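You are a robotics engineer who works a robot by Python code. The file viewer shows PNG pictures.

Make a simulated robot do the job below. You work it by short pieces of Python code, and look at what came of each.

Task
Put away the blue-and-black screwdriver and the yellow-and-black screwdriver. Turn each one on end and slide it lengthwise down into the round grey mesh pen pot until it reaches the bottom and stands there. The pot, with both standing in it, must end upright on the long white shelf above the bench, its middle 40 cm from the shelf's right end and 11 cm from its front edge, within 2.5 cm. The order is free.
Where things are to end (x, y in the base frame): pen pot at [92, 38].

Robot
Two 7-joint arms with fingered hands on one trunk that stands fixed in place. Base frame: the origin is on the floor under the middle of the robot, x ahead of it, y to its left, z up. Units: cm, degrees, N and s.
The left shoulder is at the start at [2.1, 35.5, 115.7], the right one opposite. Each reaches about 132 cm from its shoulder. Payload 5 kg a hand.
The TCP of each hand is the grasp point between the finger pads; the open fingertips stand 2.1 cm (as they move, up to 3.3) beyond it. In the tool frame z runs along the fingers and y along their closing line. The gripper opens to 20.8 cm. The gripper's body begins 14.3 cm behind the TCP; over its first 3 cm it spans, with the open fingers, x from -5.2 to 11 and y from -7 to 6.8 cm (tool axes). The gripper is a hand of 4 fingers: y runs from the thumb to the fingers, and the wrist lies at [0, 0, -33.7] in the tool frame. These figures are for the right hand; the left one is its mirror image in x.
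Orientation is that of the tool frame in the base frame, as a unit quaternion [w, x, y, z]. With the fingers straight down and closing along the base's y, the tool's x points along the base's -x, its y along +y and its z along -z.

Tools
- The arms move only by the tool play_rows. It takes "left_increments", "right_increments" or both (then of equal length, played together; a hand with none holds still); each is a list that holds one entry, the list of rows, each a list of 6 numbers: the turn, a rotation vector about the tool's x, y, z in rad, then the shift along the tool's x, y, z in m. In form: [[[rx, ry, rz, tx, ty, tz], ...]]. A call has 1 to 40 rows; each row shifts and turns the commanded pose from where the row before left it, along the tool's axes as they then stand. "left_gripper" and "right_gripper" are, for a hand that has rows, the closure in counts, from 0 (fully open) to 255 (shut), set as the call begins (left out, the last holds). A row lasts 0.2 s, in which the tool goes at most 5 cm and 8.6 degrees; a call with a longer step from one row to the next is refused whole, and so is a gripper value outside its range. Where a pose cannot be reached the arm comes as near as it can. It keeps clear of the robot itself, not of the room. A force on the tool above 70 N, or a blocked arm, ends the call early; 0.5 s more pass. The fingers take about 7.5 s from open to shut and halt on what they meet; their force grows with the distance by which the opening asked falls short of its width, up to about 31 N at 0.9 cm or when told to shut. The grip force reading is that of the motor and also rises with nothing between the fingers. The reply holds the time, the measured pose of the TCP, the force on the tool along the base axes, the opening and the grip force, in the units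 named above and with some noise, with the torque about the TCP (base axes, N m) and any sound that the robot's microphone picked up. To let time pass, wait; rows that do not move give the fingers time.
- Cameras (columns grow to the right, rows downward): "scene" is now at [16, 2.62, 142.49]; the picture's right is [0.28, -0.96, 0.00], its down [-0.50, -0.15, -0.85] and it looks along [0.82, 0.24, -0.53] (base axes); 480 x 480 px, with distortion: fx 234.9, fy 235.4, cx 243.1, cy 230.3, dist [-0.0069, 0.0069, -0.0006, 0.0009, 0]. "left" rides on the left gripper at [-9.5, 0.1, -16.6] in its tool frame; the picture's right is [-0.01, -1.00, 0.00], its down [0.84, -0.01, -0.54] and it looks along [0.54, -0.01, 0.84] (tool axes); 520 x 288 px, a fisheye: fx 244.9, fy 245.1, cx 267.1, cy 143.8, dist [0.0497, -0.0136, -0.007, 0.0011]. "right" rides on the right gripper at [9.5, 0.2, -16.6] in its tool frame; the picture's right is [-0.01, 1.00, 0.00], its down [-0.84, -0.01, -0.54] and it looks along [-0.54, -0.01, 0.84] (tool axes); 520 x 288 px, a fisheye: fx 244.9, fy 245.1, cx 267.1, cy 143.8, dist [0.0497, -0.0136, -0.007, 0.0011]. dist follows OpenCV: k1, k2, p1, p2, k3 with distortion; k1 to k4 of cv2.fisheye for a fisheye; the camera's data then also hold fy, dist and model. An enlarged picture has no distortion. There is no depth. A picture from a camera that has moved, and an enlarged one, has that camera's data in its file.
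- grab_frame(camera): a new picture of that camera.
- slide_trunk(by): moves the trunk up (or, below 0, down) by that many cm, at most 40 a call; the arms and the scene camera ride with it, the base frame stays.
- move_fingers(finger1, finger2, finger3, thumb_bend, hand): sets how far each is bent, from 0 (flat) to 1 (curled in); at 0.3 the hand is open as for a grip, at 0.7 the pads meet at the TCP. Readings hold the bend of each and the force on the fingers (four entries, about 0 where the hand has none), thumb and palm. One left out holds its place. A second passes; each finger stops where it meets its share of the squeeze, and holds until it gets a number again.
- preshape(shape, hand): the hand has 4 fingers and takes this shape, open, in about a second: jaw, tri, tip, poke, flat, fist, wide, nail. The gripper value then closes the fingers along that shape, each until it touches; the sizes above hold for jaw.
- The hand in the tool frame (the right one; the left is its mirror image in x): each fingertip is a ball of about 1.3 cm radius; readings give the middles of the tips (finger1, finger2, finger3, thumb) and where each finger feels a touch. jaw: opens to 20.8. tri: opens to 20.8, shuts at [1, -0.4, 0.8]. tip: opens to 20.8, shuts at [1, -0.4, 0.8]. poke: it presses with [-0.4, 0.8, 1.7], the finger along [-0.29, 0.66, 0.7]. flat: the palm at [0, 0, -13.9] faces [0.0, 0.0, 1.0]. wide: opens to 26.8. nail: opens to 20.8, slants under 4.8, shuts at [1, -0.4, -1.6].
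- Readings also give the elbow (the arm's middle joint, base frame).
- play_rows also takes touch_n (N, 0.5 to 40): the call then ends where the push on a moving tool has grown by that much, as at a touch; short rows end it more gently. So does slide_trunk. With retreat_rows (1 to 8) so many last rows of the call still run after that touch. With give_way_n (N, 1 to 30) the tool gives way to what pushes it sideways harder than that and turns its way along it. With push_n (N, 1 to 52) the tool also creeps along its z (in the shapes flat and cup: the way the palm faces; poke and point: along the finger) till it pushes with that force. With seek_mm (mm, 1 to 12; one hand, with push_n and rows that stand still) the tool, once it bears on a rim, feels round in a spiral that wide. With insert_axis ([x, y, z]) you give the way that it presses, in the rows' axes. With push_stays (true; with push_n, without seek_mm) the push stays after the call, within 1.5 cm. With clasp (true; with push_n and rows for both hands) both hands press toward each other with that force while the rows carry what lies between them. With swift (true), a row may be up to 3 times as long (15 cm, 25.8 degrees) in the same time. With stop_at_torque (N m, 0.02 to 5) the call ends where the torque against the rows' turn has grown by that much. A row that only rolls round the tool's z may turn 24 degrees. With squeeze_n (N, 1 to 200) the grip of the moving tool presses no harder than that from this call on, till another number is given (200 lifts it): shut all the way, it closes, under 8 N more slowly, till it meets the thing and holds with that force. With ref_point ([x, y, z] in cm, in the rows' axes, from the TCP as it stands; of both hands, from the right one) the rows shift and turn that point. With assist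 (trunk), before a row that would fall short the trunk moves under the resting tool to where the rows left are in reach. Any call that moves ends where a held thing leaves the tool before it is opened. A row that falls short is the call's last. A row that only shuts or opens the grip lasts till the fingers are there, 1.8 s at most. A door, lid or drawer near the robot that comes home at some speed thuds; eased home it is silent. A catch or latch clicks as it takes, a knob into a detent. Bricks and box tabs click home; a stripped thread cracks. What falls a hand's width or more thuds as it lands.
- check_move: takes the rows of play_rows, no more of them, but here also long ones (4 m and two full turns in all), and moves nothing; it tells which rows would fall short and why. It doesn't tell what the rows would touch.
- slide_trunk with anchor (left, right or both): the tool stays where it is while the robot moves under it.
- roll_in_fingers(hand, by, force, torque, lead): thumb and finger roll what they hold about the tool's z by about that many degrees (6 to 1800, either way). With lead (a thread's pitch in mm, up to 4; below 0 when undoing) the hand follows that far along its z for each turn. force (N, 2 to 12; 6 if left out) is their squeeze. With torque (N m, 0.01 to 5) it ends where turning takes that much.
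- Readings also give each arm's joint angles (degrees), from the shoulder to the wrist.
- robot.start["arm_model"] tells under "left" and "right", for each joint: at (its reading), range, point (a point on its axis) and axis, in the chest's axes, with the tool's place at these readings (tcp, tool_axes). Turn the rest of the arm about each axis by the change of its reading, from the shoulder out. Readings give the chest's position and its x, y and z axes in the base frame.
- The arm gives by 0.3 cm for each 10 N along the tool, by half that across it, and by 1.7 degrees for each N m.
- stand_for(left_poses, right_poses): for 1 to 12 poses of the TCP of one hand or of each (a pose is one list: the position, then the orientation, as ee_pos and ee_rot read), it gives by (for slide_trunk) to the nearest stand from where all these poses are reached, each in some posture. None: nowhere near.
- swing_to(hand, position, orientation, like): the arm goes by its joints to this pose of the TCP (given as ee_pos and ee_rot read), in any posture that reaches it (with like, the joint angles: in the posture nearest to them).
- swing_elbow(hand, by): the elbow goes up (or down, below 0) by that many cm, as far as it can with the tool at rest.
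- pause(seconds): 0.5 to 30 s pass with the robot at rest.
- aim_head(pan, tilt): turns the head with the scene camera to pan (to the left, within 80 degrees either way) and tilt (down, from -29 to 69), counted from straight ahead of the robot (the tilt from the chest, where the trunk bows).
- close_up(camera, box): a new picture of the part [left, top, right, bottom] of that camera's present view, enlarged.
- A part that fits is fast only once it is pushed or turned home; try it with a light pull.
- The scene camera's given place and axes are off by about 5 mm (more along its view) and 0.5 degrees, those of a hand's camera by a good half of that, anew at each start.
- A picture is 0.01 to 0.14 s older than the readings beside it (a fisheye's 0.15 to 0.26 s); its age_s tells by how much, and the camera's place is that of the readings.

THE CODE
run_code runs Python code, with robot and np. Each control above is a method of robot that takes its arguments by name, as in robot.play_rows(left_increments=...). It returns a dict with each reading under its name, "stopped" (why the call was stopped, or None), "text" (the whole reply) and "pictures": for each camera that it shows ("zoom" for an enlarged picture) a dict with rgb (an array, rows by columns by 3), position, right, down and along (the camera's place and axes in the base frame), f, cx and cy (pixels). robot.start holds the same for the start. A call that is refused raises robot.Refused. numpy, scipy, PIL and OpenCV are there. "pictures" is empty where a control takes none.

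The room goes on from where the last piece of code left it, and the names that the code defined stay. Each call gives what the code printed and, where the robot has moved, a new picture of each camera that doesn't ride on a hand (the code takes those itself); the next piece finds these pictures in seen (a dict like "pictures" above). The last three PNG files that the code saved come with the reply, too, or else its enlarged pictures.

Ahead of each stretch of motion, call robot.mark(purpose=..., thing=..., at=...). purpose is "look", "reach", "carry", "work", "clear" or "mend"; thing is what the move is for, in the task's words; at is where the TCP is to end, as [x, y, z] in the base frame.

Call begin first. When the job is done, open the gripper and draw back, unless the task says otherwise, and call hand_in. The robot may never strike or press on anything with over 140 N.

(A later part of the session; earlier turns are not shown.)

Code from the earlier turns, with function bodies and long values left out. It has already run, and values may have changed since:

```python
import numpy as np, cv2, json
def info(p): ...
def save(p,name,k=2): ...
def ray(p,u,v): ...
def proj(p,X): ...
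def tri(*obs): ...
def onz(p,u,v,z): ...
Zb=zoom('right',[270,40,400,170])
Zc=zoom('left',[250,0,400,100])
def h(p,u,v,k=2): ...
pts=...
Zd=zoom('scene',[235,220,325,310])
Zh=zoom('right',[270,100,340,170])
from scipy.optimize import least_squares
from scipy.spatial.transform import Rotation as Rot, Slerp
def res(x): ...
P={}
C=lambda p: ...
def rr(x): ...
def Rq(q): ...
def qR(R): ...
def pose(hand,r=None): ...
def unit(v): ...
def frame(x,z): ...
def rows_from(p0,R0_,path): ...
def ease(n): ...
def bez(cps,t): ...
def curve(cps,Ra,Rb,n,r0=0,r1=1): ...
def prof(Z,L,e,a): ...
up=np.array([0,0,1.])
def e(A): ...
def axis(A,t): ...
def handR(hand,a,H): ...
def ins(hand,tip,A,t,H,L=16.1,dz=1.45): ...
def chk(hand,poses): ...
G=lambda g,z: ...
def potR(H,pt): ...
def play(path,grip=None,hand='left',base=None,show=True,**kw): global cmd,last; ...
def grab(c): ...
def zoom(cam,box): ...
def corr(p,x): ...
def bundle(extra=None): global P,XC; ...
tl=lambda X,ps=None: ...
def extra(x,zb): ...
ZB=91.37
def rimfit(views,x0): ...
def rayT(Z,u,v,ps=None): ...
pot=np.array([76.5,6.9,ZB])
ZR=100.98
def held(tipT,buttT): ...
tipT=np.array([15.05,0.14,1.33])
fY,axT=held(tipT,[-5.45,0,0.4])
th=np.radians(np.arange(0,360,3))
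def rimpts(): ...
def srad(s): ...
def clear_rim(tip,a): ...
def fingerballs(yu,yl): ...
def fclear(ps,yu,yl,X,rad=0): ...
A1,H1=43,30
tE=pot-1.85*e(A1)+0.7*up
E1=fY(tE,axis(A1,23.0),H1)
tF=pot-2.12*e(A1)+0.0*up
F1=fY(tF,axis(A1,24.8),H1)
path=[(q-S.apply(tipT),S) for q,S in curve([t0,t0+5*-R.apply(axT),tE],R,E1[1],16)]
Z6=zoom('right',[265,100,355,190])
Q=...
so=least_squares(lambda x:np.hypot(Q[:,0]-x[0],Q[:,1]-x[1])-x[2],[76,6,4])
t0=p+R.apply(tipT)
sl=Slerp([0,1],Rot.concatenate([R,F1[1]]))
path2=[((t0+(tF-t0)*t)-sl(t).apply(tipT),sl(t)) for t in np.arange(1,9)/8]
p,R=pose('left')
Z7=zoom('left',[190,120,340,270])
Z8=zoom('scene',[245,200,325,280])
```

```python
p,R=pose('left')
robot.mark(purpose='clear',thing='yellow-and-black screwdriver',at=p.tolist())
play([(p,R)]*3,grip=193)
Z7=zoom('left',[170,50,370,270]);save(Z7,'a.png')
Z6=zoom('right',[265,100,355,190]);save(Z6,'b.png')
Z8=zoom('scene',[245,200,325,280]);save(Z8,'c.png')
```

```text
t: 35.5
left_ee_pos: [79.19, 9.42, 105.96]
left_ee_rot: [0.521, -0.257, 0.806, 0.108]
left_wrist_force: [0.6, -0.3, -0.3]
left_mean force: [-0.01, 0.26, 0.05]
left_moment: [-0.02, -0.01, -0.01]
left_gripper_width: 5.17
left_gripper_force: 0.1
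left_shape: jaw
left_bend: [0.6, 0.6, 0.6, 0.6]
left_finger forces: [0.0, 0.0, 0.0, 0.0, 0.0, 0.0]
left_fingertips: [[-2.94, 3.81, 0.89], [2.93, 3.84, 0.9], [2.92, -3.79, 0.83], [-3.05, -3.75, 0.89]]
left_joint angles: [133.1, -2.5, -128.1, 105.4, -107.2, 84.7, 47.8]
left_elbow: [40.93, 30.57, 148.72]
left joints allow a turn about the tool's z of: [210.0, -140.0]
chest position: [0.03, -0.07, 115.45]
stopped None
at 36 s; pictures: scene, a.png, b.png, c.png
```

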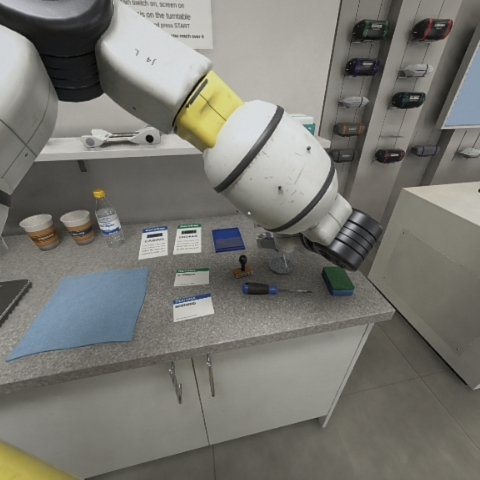

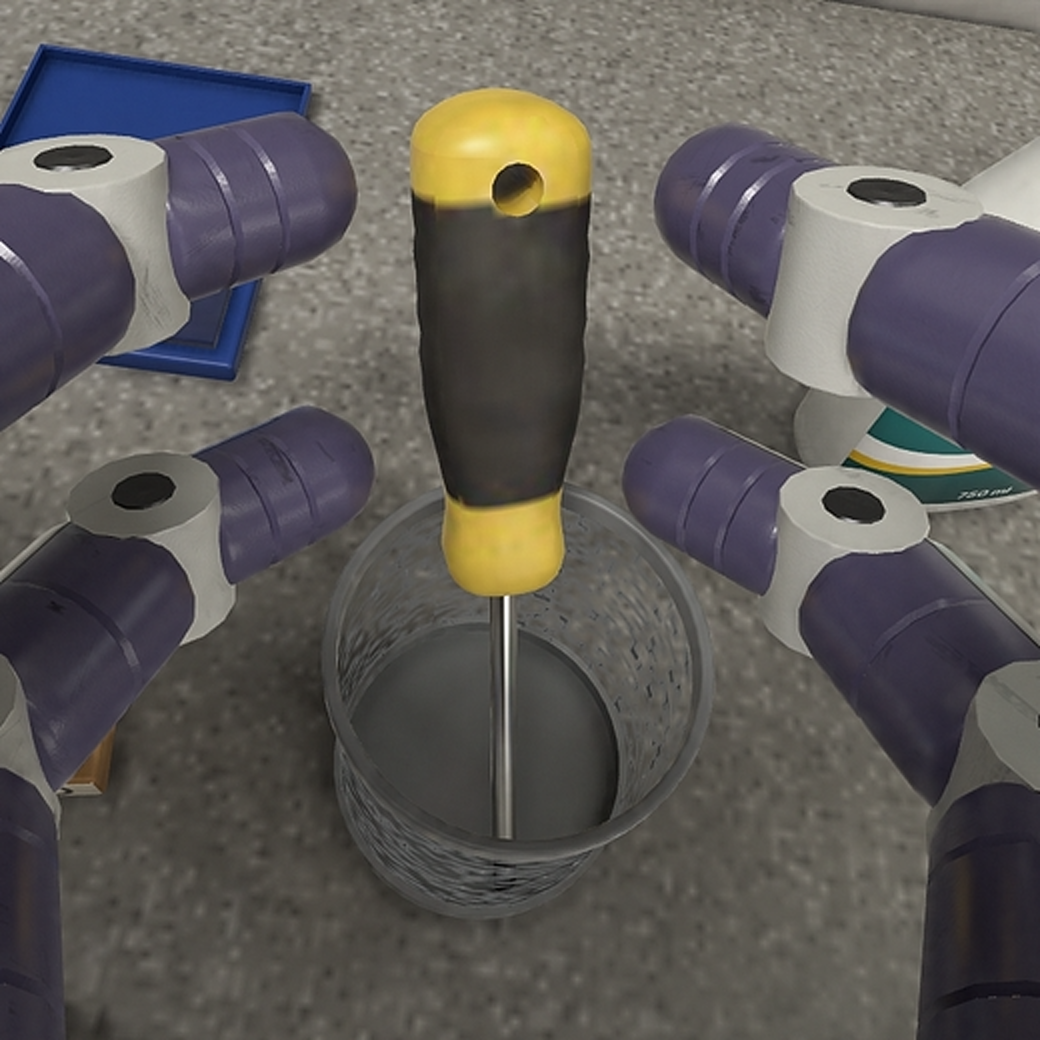

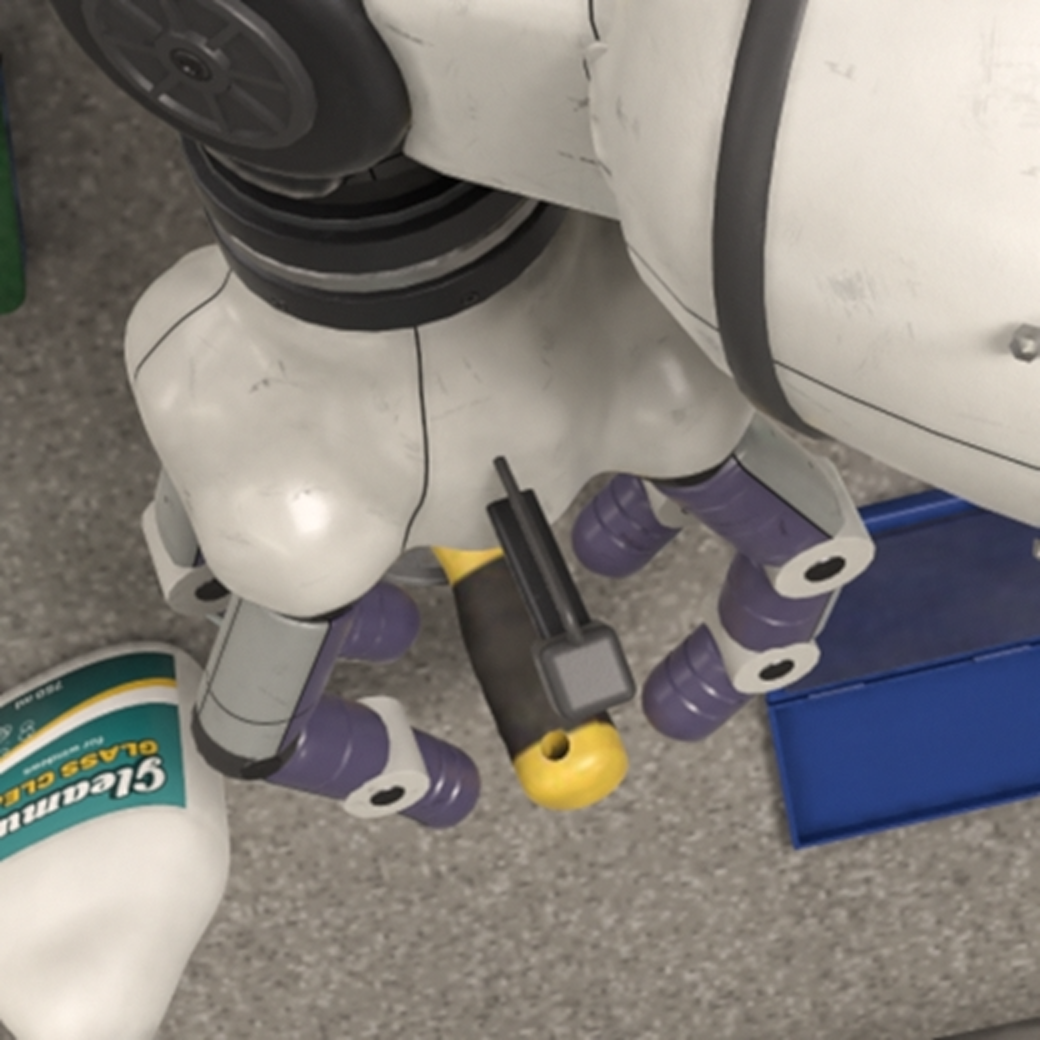

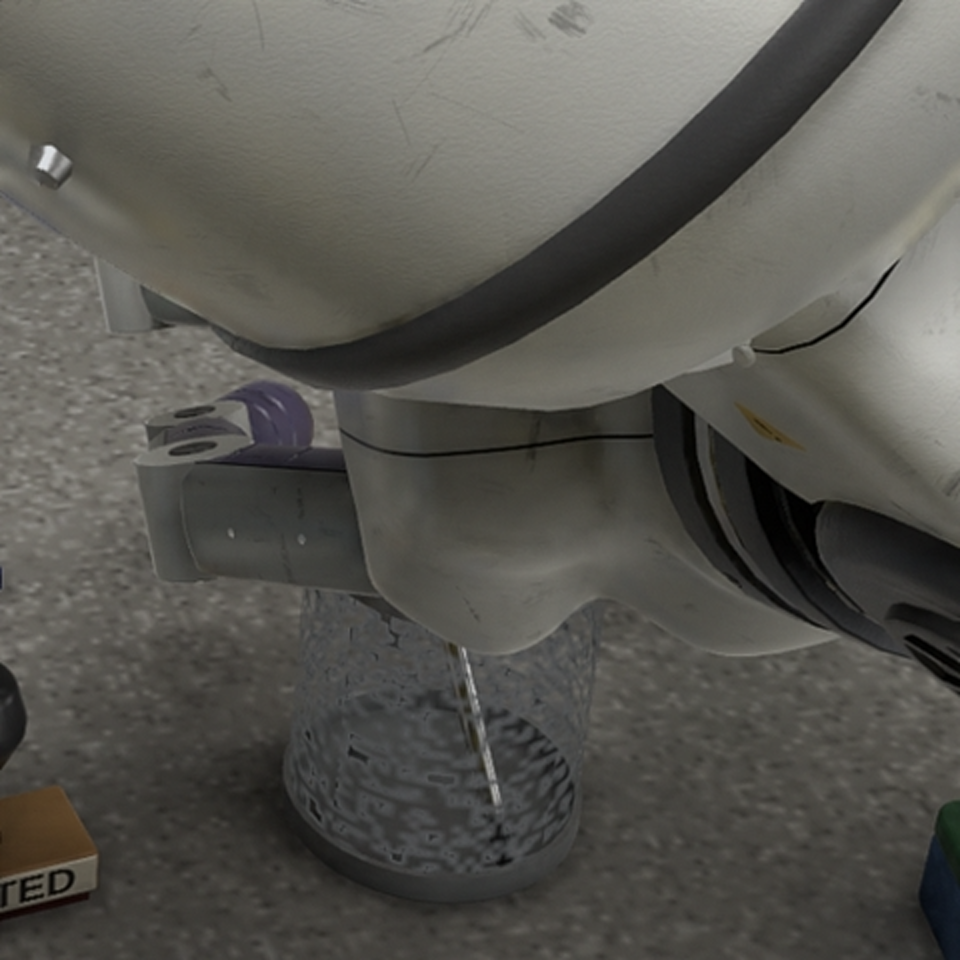

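```python
Lx=grab('left')
print('distL',tl(tri(h(C(Z7),73,157),h(C(Z6),776,668))[0]),'distR',tl(tri(h(C(Z7),887,192),h(C(Z6),387,796))[0]))
for nm,Z,u,v,xx in[('distL',Z6,776,668,-4.4),('distR',Z6,387,796,-4.4),('midL',Z6,824,569,-4.7),('tipL',Z6,683,700,-2.9),('tipR',Z6,440,788,-2.9),('distL',Z7,73,157,-4.4),('distR',Z7,887,192,-4.4),('distLl',Z7,143,491,1.4),('distRl',Z7,854,505,1.4)]:
    o,d=rayT(Z,u,v);print(nm,(o+d*(xx-o[0])/d[0]).round(2))
print('yellow hole',tri(h(C(Z7),518,189),h(C(Z6),555,744)),'tip',tri(h(C(Z7),503,888),h(C(Z8),506,866)))
print('knob c',tri(h(C(Zd),86,424),h(C(Zh),1006,370),h(C(Zc),498,27)))
print('stamp top corners',tri(h(C(Zd),195,541),h(C(Zh),830,285)),tri(h(C(Zd),160,486),h(C(Zh),866,375)),tri(h(C(Zd),4,588),h(C(Zb),509,616),h(C(Zc),413,109)))
print('stem base',tri(h(C(Zd),85,537),h(C(Zh),960,287)))
print(P['bend'],P['bneck'],P['btip'],P['bhole'])
save(Lx,'a.png');Zs=zoom('scene',[222,245,282,305]);save(Zs,'b.png')
```

```text
distL [-4.05  6.42 -1.73] distR [-4.19 -5.15 -2.78]
distL [-4.4   6.32 -2.43]
distR [-4.4  -5.11 -3.06]
midL [-4.7   7.77 -7.84]
tipL [-2.9   3.92  0.74]
tipR [-2.9  -3.64  0.86]
distL [-4.4   5.96 -2.85]
distR [-4.4  -4.85 -3.63]
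distLl [ 1.4   6.1  -2.51]
distRl [ 1.4  -5.9  -2.56]
yellow hole (array([ 80.51,  10.43, 108.48]), [0.06, 0.06]) tip (array([74.06,  4.42, 91.82]), [0.04, 0.04])
knob c (array([69.49, 17.86, 97.44]), [0.06, 0.11, 0.06])
stamp top corners (array([70.17, 14.67, 93.14]), [0.02, 0.02]) (array([72.46, 16.39, 93.01]), [0.04, 0.04]) (array([66.72, 19.52, 93.06]), [0.04, 0.03, 0.05])
stem base (array([69.68, 17.93, 92.92]), [0.01, 0.01])
[62.3  16.13 92.88] [64.97  6.17 92.56] [67.57 -3.58 91.93] [62.88 14.79 94.41]
at 36 s; pictures: a.png, b.png
```

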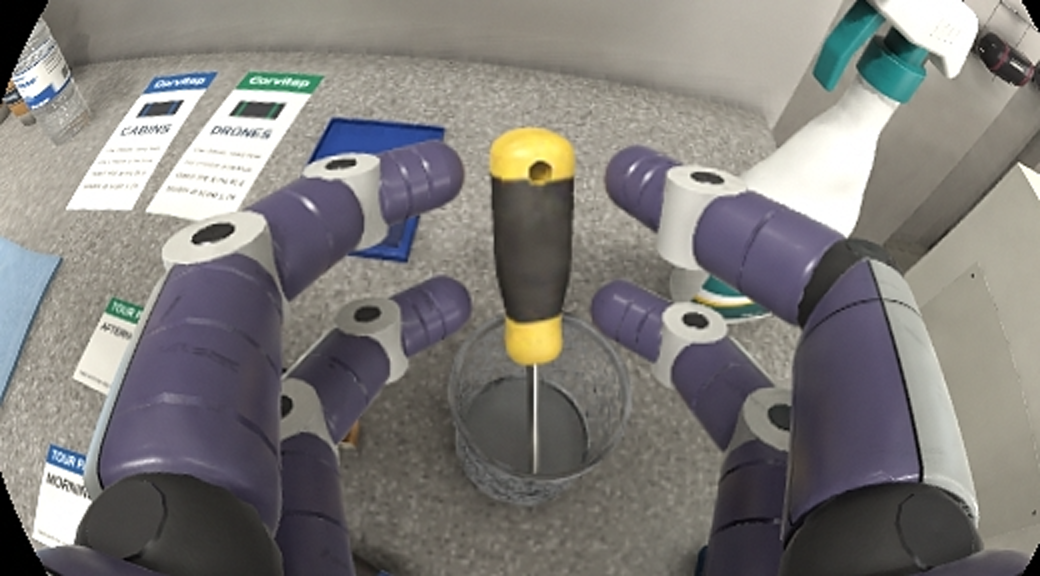

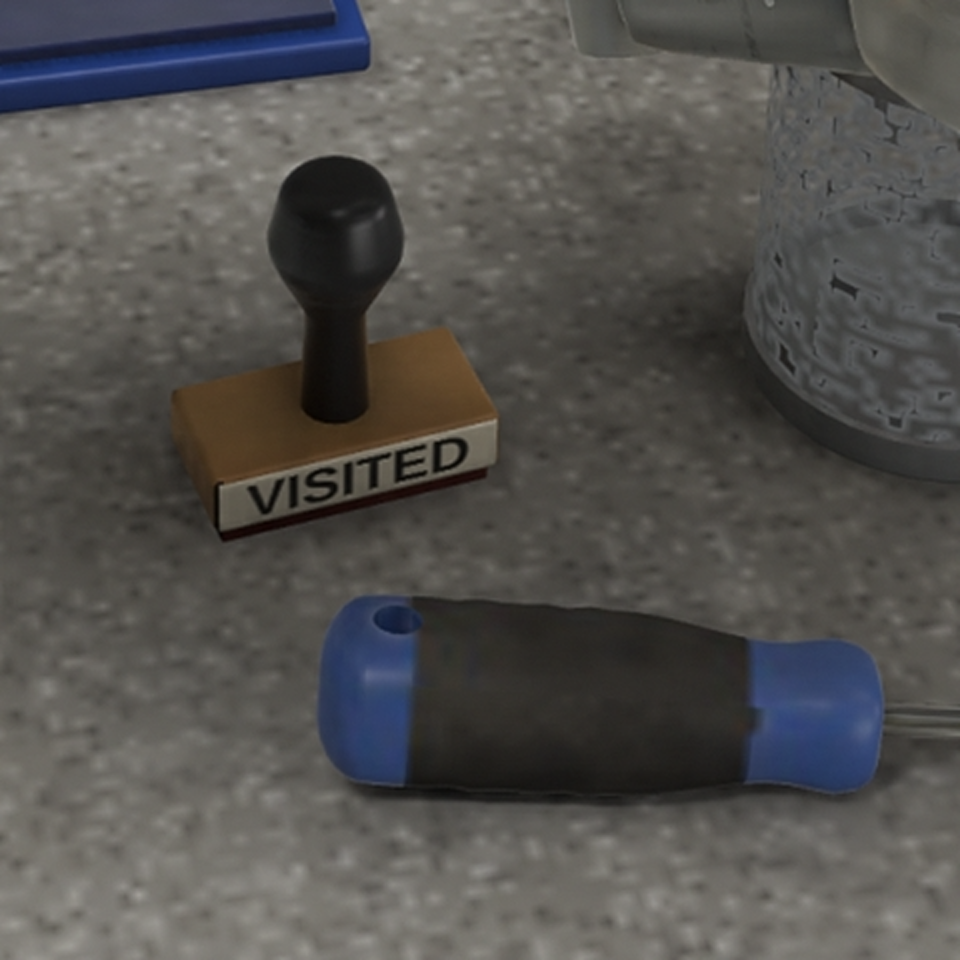

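```python
def fingerballs(yu,yl):
    out=[]
    for x,yb in((-2.9,yu),(2.9,yl)):
        for sg in(1,-1):
            th_=(x<0 and sg<0)
            dj=(np.interp(yb,[1.3,3.8,6.8,11.7],[3.1,5.15,7.6,11]),-2.8,1.6) if th_ else (np.interp(yb,[1.3,3.8,6.8,11.7],[4.2,6.4,8.7,11.2]),-1.8,1.55)
            J=[(yb+0.15,0.7,1.25),dj,(np.interp(yb,[1.3,3.8,6.8,11.7],[6.7,7.9,9.0,9.2]),-7.4,1.95),(4.5,-14.6,2.3),(4.5,-18,2.7)]
            for a,b in zip(J[:-1],J[1:]):
                for t in np.linspace(0,1,9):
                    y,z,r=np.array(a)*(1-t)+np.array(b)*t;out.append([x,sg*y,z,r])
    for z in(-19,-24,-29,-33.7):out.append([0,0,z,5.5])
    out.append([-9.8,0,-17.3,2.0])
    return np.array(out)
wall=np.array([[pot[0]+4.03*np.cos(a),pot[1]+4.03*np.sin(a),z] for a in th[::2] for z in np.linspace(ZB,ZR,13)])
knob=np.array([[69.55,17.88,97.3],[69.55,17.88,97.6]])
sb=np.array([np.array([66.72,19.52,93.1])+a*np.array([3.45,-4.85,0])+b*np.array([2.3,1.7,0]) for a in np.linspace(0,1,13) for b in np.linspace(0,1,5)])
ytip=np.array([74.06,4.42,91.82]);yax=axis(45,31.5);ss=np.linspace(0,19.3,60);yp=ytip+np.outer(ss,yax);yr=srad(ss)
print('hole off axis',np.linalg.norm(np.cross(np.array([80.51,10.43,108.48])-ytip,yax)))
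def report(path,yu,yl):
    for q,S in path:
        B=fingerballs(yu,yl);W=q+S.apply(B[:,:3])
        print(q.round(1),'pot %.2f knob %.2f base %.2f yellow %.2f bench %.2f'%(fclear((q,S),yu,yl,wall),fclear((q,S),yu,yl,knob,1.3),fclear((q,S),yu,yl,sb),fclear((q,S),yu,yl,yp,yr),(W[:,2]-B[:,3]).min()-ZB),'wrist',(q+S.apply([0,0,-33.7])).round(0))
ba=unit((P['bend']-P['btip'])*[1,1,0]);perp=np.cross(ba,up);print(ba,perp)
gb=P['bend']-5.4*ba-0.15*perp;gb[2]=ZB+1.9
Rb=Rot.from_rotvec(-ba*np.radians(8.5))*frame(-unit(ba+0.02*up),-up+0.02*ba);print(Rb.as_matrix().round(3))
tb=gb-0.8*Rb.apply([0,0,1]);hb=tb-6*Rb.apply([0,0,1])-0.8*perp
p,R=pose('left')
path=curve([p,p-11*R.apply([0,0,1])+1.5*up,hb+8*up-3*perp,hb],R,Rb,24,0.12,0.98)
report(path[1::2],3.8,3.8);report(curve([hb,tb-2*Rb.apply([0,0,1]),tb],Rb,Rb,8),3.6,3.6)
rows=np.array(rows_from(p,R,path));print(np.degrees(np.linalg.norm(rows[:,:3],axis=1)).max())
chk('left',path+[(tb,Rb)])
```

```text
hole off axis 1.2325125913422548
[-0.25830323  0.96606389  0.        ] [ 0.96606389  0.25830323 -0.        ]
[[ 0.261 -0.955  0.138]
 [-0.965 -0.255  0.057]
 [-0.02  -0.148 -0.989]]
[ 78.7   9.1 106.3] pot 1.05 knob 5.88 base 9.68 yellow 0.82 bench 10.42 wrist [ 52.  -6. 121.]
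[ 77.2   8.5 107.2] pot 1.76 knob 6.48 base 10.44 yellow 1.92 bench 11.29 wrist [ 51.  -6. 122.]
[ 75.    7.8 108.2] pot 2.80 knob 7.65 base 11.35 yellow 3.69 bench 12.18 wrist [ 49.  -8. 124.]
[ 72.2   7.4 108.8] pot 4.44 knob 9.16 base 12.23 yellow 4.96 bench 12.71 wrist [ 49.  -9. 128.]
[ 69.1   7.3 108.9] pot 5.46 knob 10.54 base 13.40 yellow 6.43 bench 12.79 wrist [ 49.  -9. 131.]
[ 66.2   7.7 108.3] pot 6.04 knob 10.98 base 14.58 yellow 7.98 bench 12.34 wrist [ 50.  -7. 134.]
[ 63.8   8.4 107.1] pot 6.28 knob 11.20 base 15.01 yellow 9.48 bench 11.40 wrist [ 51.  -4. 136.]
[ 62.2   9.1 105.3] pot 6.17 knob 8.91 base 13.19 yellow 9.76 bench 10.12 wrist [ 53.  -1. 136.]
[ 61.5   9.7 103.4] pot 5.43 knob 6.82 base 10.98 yellow 8.81 bench 8.72 wrist [ 54.   3. 136.]
[ 61.4  10.  101.7] pot 4.26 knob 5.18 base 8.93 yellow 7.84 bench 7.44 wrist [ 56.   6. 135.]
[ 61.7  10.2 100.5] pot 3.36 knob 4.15 base 7.45 yellow 7.10 bench 6.51 wrist [ 57.   8. 134.]
[ 61.8  10.3 100. ] pot 3.05 knob 3.83 base 6.98 yellow 6.87 bench 6.04 wrist [ 57.   8. 133.]
[62.  10.3 99.7] pot 2.98 knob 3.77 base 6.72 yellow 6.85 bench 5.73 wrist [ 57.   8. 133.]
[62.2 10.4 98.8] pot 2.57 knob 3.28 base 5.87 yellow 6.42 bench 4.88 wrist [ 58.   8. 132.]
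[62.6 10.5 97.7] pot 2.05 knob 2.67 base 4.79 yellow 5.88 bench 3.77 wrist [ 58.   9. 131.]
[62.9 10.6 96.5] pot 1.58 knob 2.08 base 3.73 yellow 5.34 bench 2.61 wrist [ 58.   9. 130.]
[63.2 10.7 95.5] pot 1.19 knob 1.59 base 2.89 yellow 4.91 bench 1.59 wrist [ 59.   9. 129.]
[63.3 10.8 94.7] pot 0.92 knob 1.18 base 2.35 yellow 4.60 bench 0.80 wrist [ 59.   9. 128.]
[63.4 10.8 94.2] pot 0.76 knob 0.92 base 2.08 yellow 4.43 bench 0.31 wrist [ 59.   9. 128.]
[63.4 10.8 94.1] pot 0.72 knob 0.84 base 2.01 yellow 4.37 bench 0.14 wrist [ 59.   9. 127.]
6.341635357316127
every row is in reach
left fingertips at the last pose, as now bent (base frame): [[59.0, 12.5, 92.8], [60.5, 6.9, 92.7], [67.8, 8.8, 93.9], [66.2, 14.5, 94.0]]
at 36 s; pictures: scene
```

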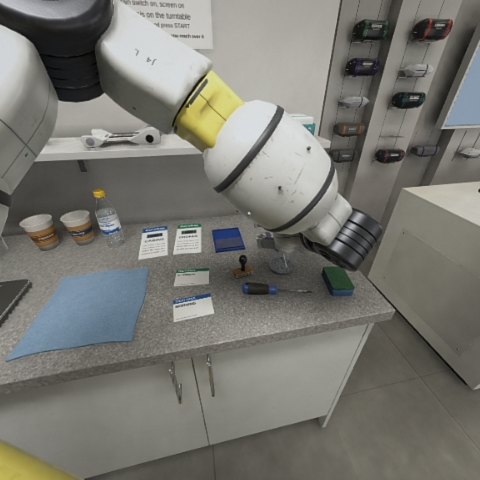

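```python
robot.mark(purpose='reach',thing='blue-and-black screwdriver',at=tb.tolist())
play(path)
Z9=zoom('left',[150,20,390,260]);save(Z9,'a.png');L3=grab('left');save(L3,'b.png')
Z10=zoom('right',[265,100,355,190]);save(Z10,'c.png')
```

```text
t: 40.7
left_ee_pos: [61.72, 10.02, 100.15]
left_ee_rot: [-0.062, 0.792, -0.606, 0.035]
left_wrist_force: [-0.3, -0.6, 0.0]
left_moment: [0.0, 0.01, 0.04]
left_gripper_width: 5.17
left_gripper_force: 0.0
left_shape: jaw
left_bend: [0.6, 0.6, 0.6, 0.6]
left_finger forces: [0.0, 0.1, 0.0, 0.0, 0.0, 0.0]
left_fingertips: [[-2.94, 3.81, 0.89], [2.93, 3.84, 0.9], [2.92, -3.79, 0.83], [-3.05, -3.75, 0.89]]
left_joint angles: [126.4, 22.3, -111.6, 107.2, -67.5, 77.0, 91.7]
left_elbow: [41.79, 51.44, 143.58]
left joints allow a turn about the tool's z of: [270.0, -100.0]
chest position: [0.02, -0.06, 115.48]
stopped None
at 41 s; pictures: scene, a.png, b.png, c.png
```

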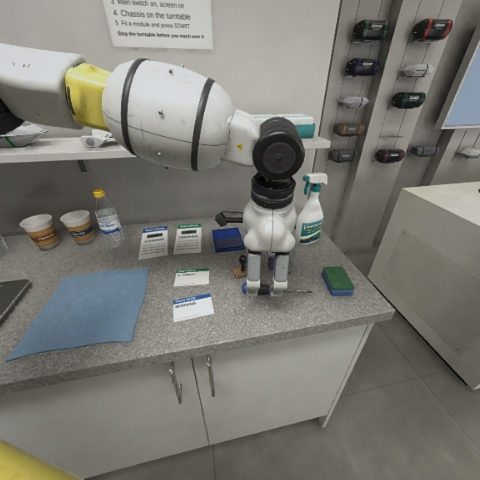

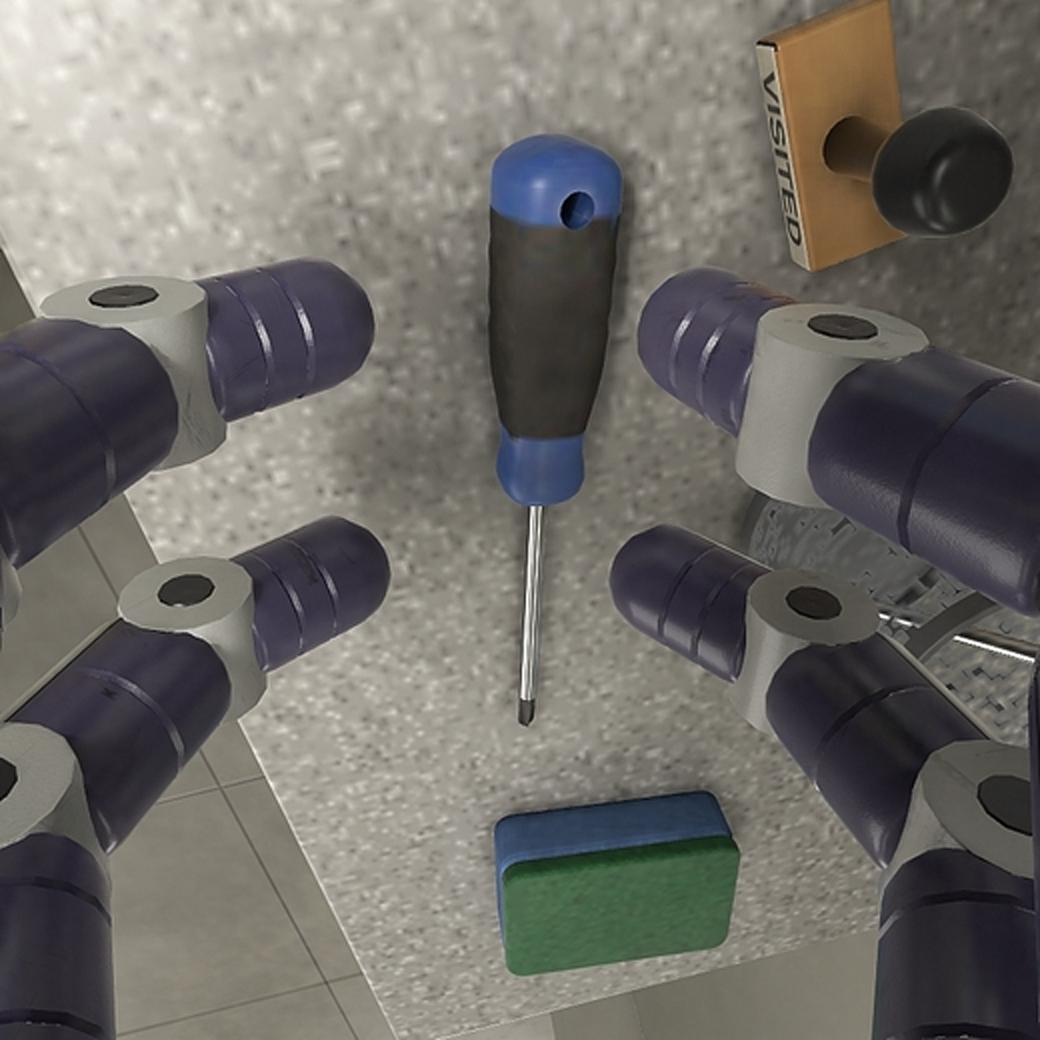

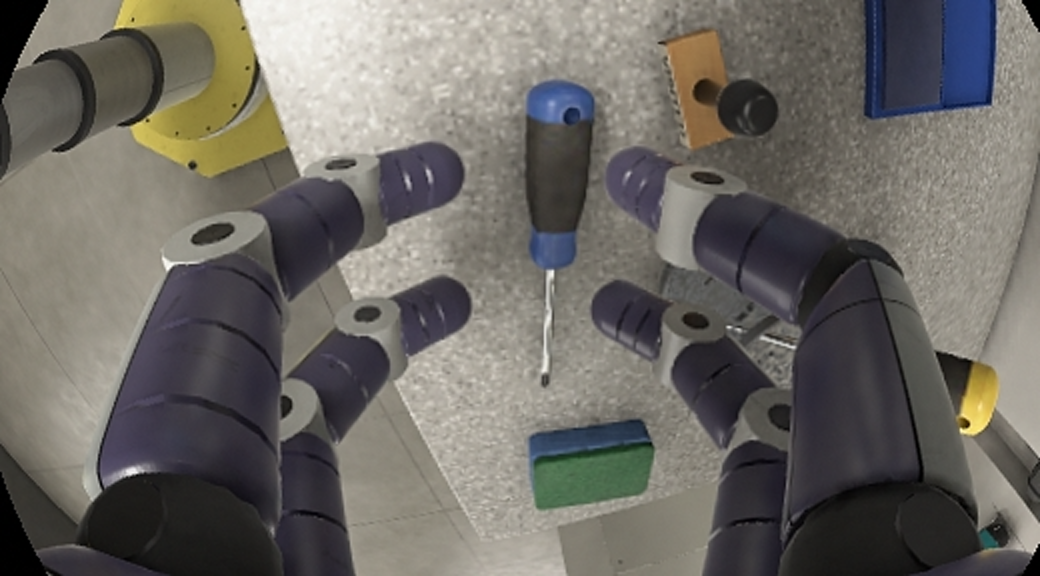

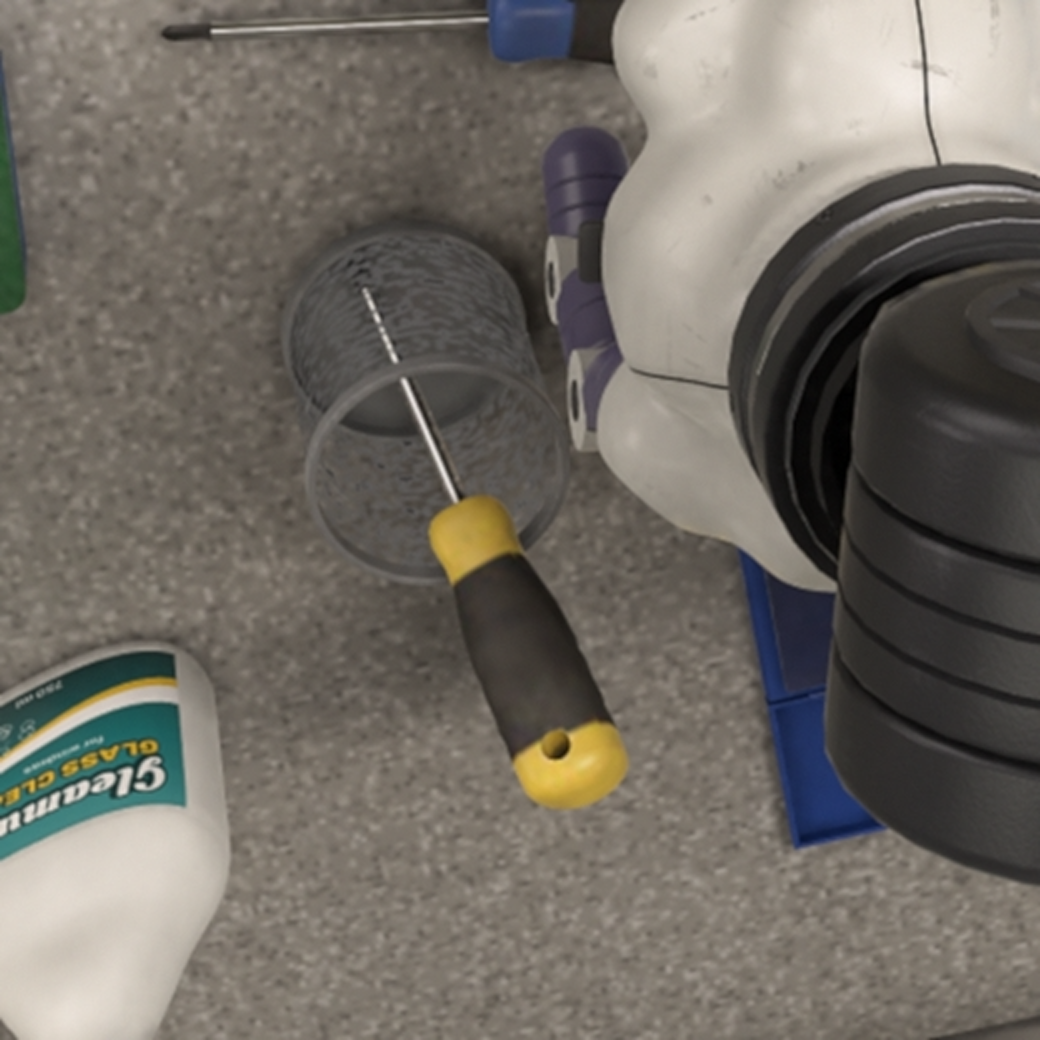

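```python
print('hole',onz(*h(C(Z9),576,210),94.41),P['bhole'])
print('tip',onz(*h(C(Z9),525,727),91.93),P['btip'])
print('mid',onz(*h(C(Z9),551,300),92.85),onz(*h(C(Z9),541,465),92.6))
print('knob',onz(*h(C(Z9),942,172),97.44))
print('tri hole',tri(*[(C(p),u,v) for p,u,v in pts['bhole']],h(C(Z9),576,210)))
for X in (onz(*h(C(Z9),551,300),92.85),onz(*h(C(Z9),541,465),92.6),onz(*h(C(Z9),525,727),91.93),onz(*h(C(Z9),576,210),94.41)): print(tl(X,(tb,Rb)))
```

```text
hole [62.87 14.8  94.41] [62.88 14.79 94.41]
tip [67.51 -3.37 91.93] [67.57 -3.58 91.93]
mid [63.37 12.23 92.85] [64.66  7.35 92.6 ]
knob [69.51 17.95 97.44]
tri hole (array([62.88, 14.79, 94.41]), [0.02, 0.02, 0.01, 0.01, 0.01])
[-1.35 -0.11  1.27]
[ 3.7  -0.06  1.41]
[14.81  0.05  1.85]
[-3.99 -0.52 -0.2 ]
at 41 s; pictures: none, as the robot has not moved
```

```python
p,R=pose('left')
play(curve([p,tb-2*Rb.apply([0,0,1]),tb],R,Rb,12),grip=200,touch_n=2.5)
Z9=zoom('left',[150,20,390,260]);save(Z9,'a.png');L3=grab('left');save(L3,'b.png')
Zs=zoom('scene',[222,220,312,310]);save(Zs,'c.png')
print(pose('left')[0]-tb)
```

```text
t: 43.9
left_ee_pos: [63.58, 10.71, 94.07]
left_ee_rot: [-0.066, 0.792, -0.605, 0.038]
left_wrist_force: [1.1, 0.0, -0.2]
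left_moment: [-0.04, -0.05, 0.02]
left_gripper_width: 4.46
left_gripper_force: 0.2
left_shape: jaw
left_bend: [0.61, 0.61, 0.61, 0.61]
left_finger forces: [0.0, 0.0, 0.0, 0.0, 0.0, 0.1]
left_fingertips: [[-2.86, 3.58, 0.9], [2.9, 3.55, 0.8], [2.94, -3.47, 0.82], [-2.98, -3.5, 0.78]]
left_joint angles: [122.9, 22.0, -114.9, 107.8, -72.2, 73.0, 92.6]
left_elbow: [43.72, 51.71, 140.75]
left joints allow a turn about the tool's z of: [260.0, -100.0]
chest position: [0.03, 0.03, 115.78]
stopped None
[ 0.14015193 -0.11851796  0.0089455 ]
at 44 s; pictures: scene, a.png, b.png, c.png
```

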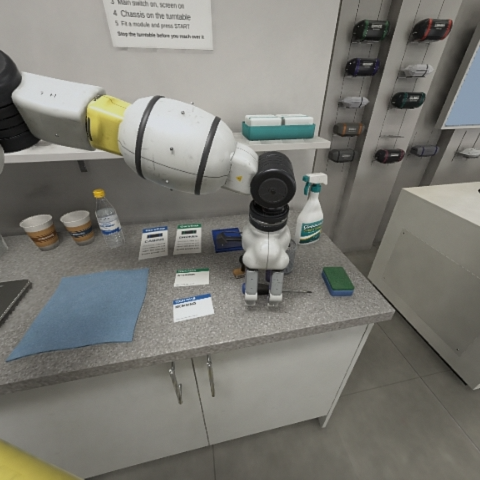

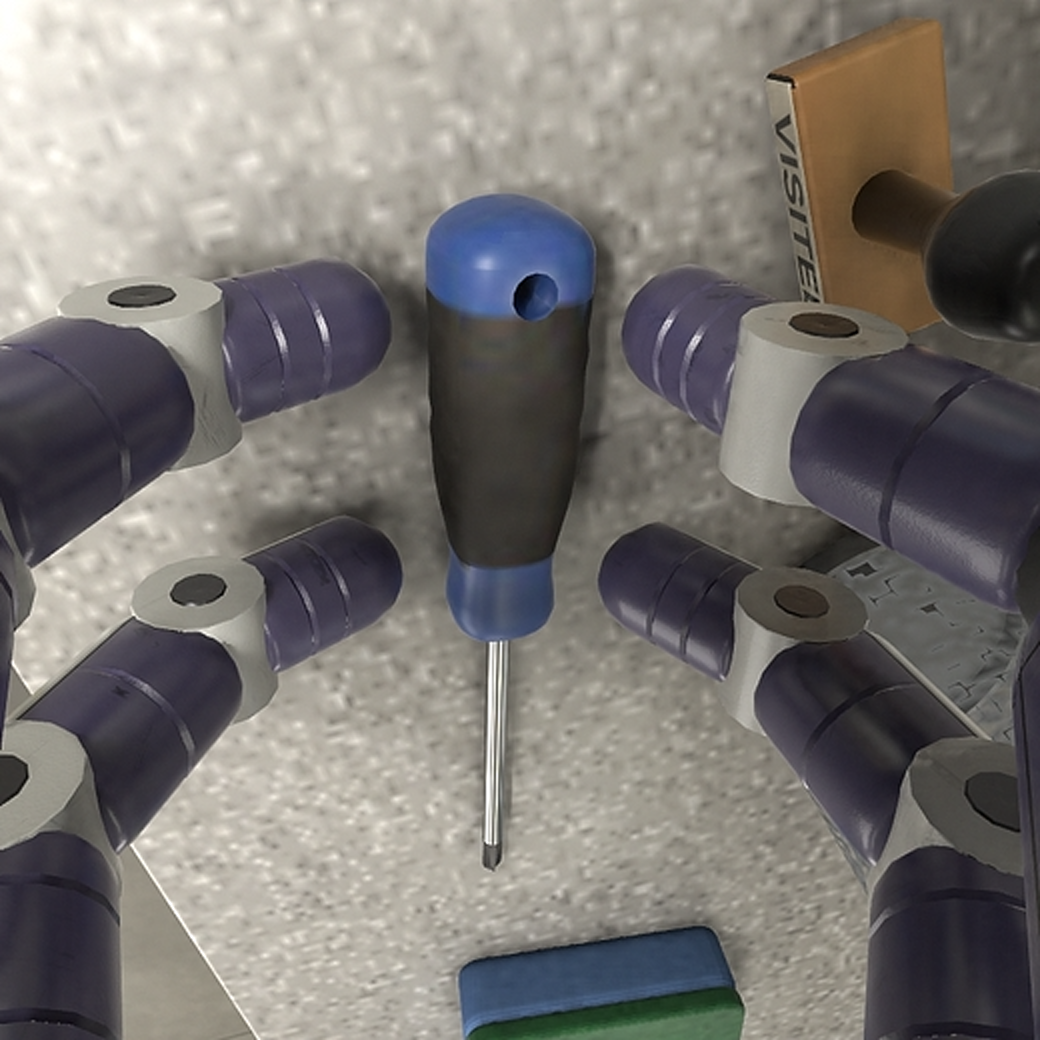

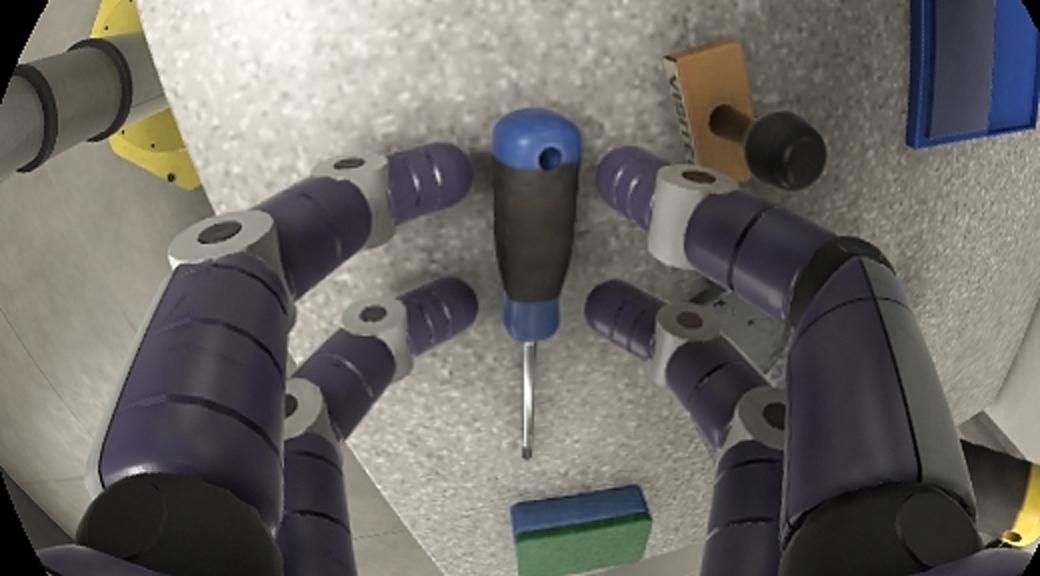

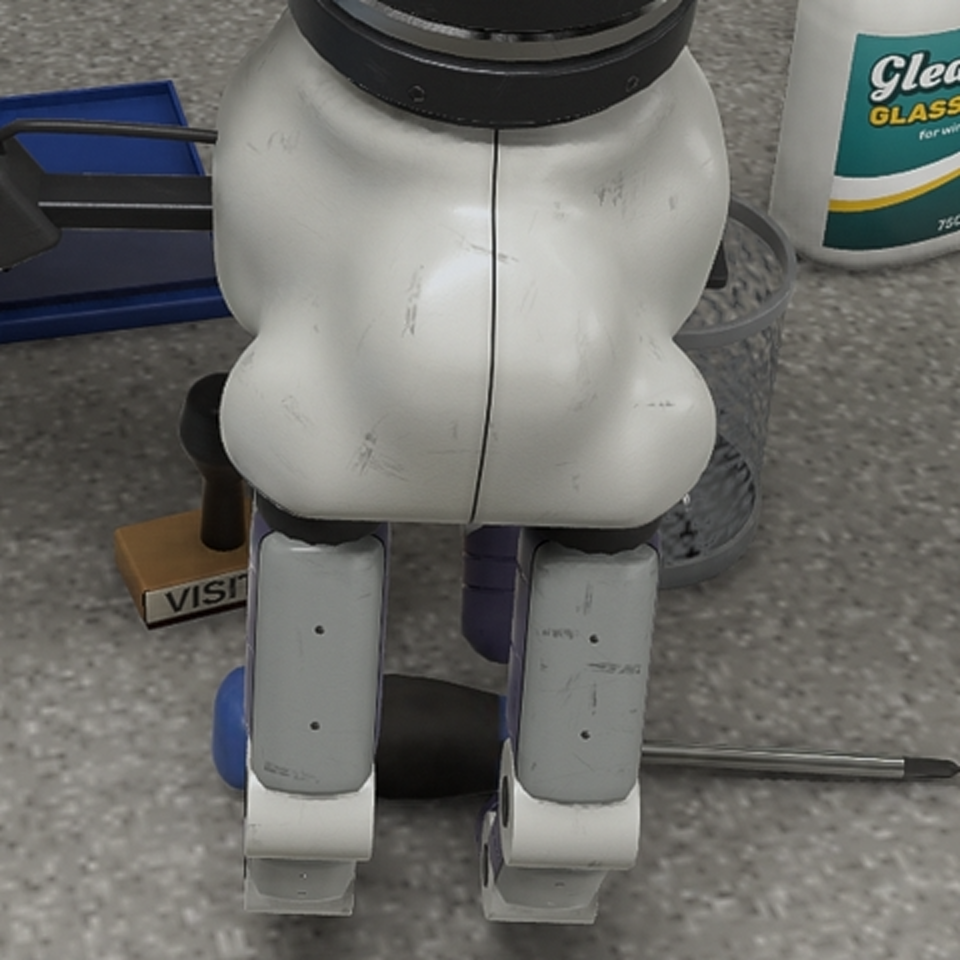

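```python
p,R=pose('left')
tg=p-0.42*up+0.12*ba
play([(p+(tg-p)*t,R) for t in np.arange(1,6)/5],grip=207,touch_n=1.5)
p,R=pose('left')
play([(p,R)]*4,grip=255,squeeze_n=7)
Z9=zoom('left',[150,20,390,260]);save(Z9,'a.png')
psB=pose('left');print(tl(P['btip']),tl(P['bend']))
```

```text
t: 45.8
left_ee_pos: [63.35, 10.91, 93.93]
left_ee_rot: [-0.065, 0.792, -0.605, 0.038]
left_wrist_force: [-1.0, 0.5, 2.7]
left_moment: [-0.07, 0.03, 0.02]
left_gripper_width: 3.78
left_gripper_force: 0.0
left_shape: jaw
left_bend: [0.63, 0.63, 0.62, 0.63]
left_finger forces: [0.1, 1.9, 0.0, 0.0, 0.0, 0.0]
left_fingertips: [[-2.94, 3.2, 0.76], [2.89, 3.23, 0.89], [2.88, -3.33, 0.86], [-2.99, -3.33, 0.94]]
left_touch: [-, [3.65, 3.02, 2.42], -, -]
left_joint angles: [122.7, 22.2, -115.0, 108.0, -72.5, 72.8, 92.7]
left_elbow: [43.74, 51.65, 140.55]
left joints allow a turn about the tool's z of: [260.0, -100.0]
chest position: [0.02, 0.03, 115.78]
stopped in row 5 (left hand): the force on the tool changed by as much as was asked; the commanded pose now lies on the row's line, as far along as the tool got
stopped stopped in row 5 (left hand): the force on the tool changed by as much as was asked; the commanded pose now lies on the row's line, as far along as the tool got
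t: 47.5
left_ee_pos: [63.37, 10.92, 93.88]
left_ee_rot: [-0.066, 0.792, -0.605, 0.036]
left_wrist_force: [0.1, -0.7, 0.4]
left_mean force: [-0.01, 0.25, 0.46]
left_moment: [0.08, 0.02, 0.02]
left_gripper_width: 2.49
left_gripper_force: 6.0
left_shape: jaw
left_bend: [0.65, 0.66, 0.66, 0.65]
left_finger forces: [3.9, 3.7, 4.3, 0.0, 3.8, 0.1]
left_fingertips: [[-2.93, 2.58, 0.78], [2.91, 2.22, 0.88], [2.9, -2.29, 0.92], [-3.0, -2.6, 0.76]]
left_touch: [[-2.47, 1.66, 1.23], [2.8, 1.21, 1.26], [2.82, -1.27, 1.06], [-2.6, -1.7, 1.11]]
left_joint angles: [122.8, 22.0, -115.1, 108.0, -72.6, 72.8, 92.8]
left_elbow: [43.73, 51.55, 140.63]
left joints allow a turn about the tool's z of: [260.0, -100.0]
chest position: [0.03, 0.03, 115.78]
stopped None
[15.14  0.03  1.62] [-5.28 -0.18  1.16]
at 48 s; pictures: scene, a.png
```

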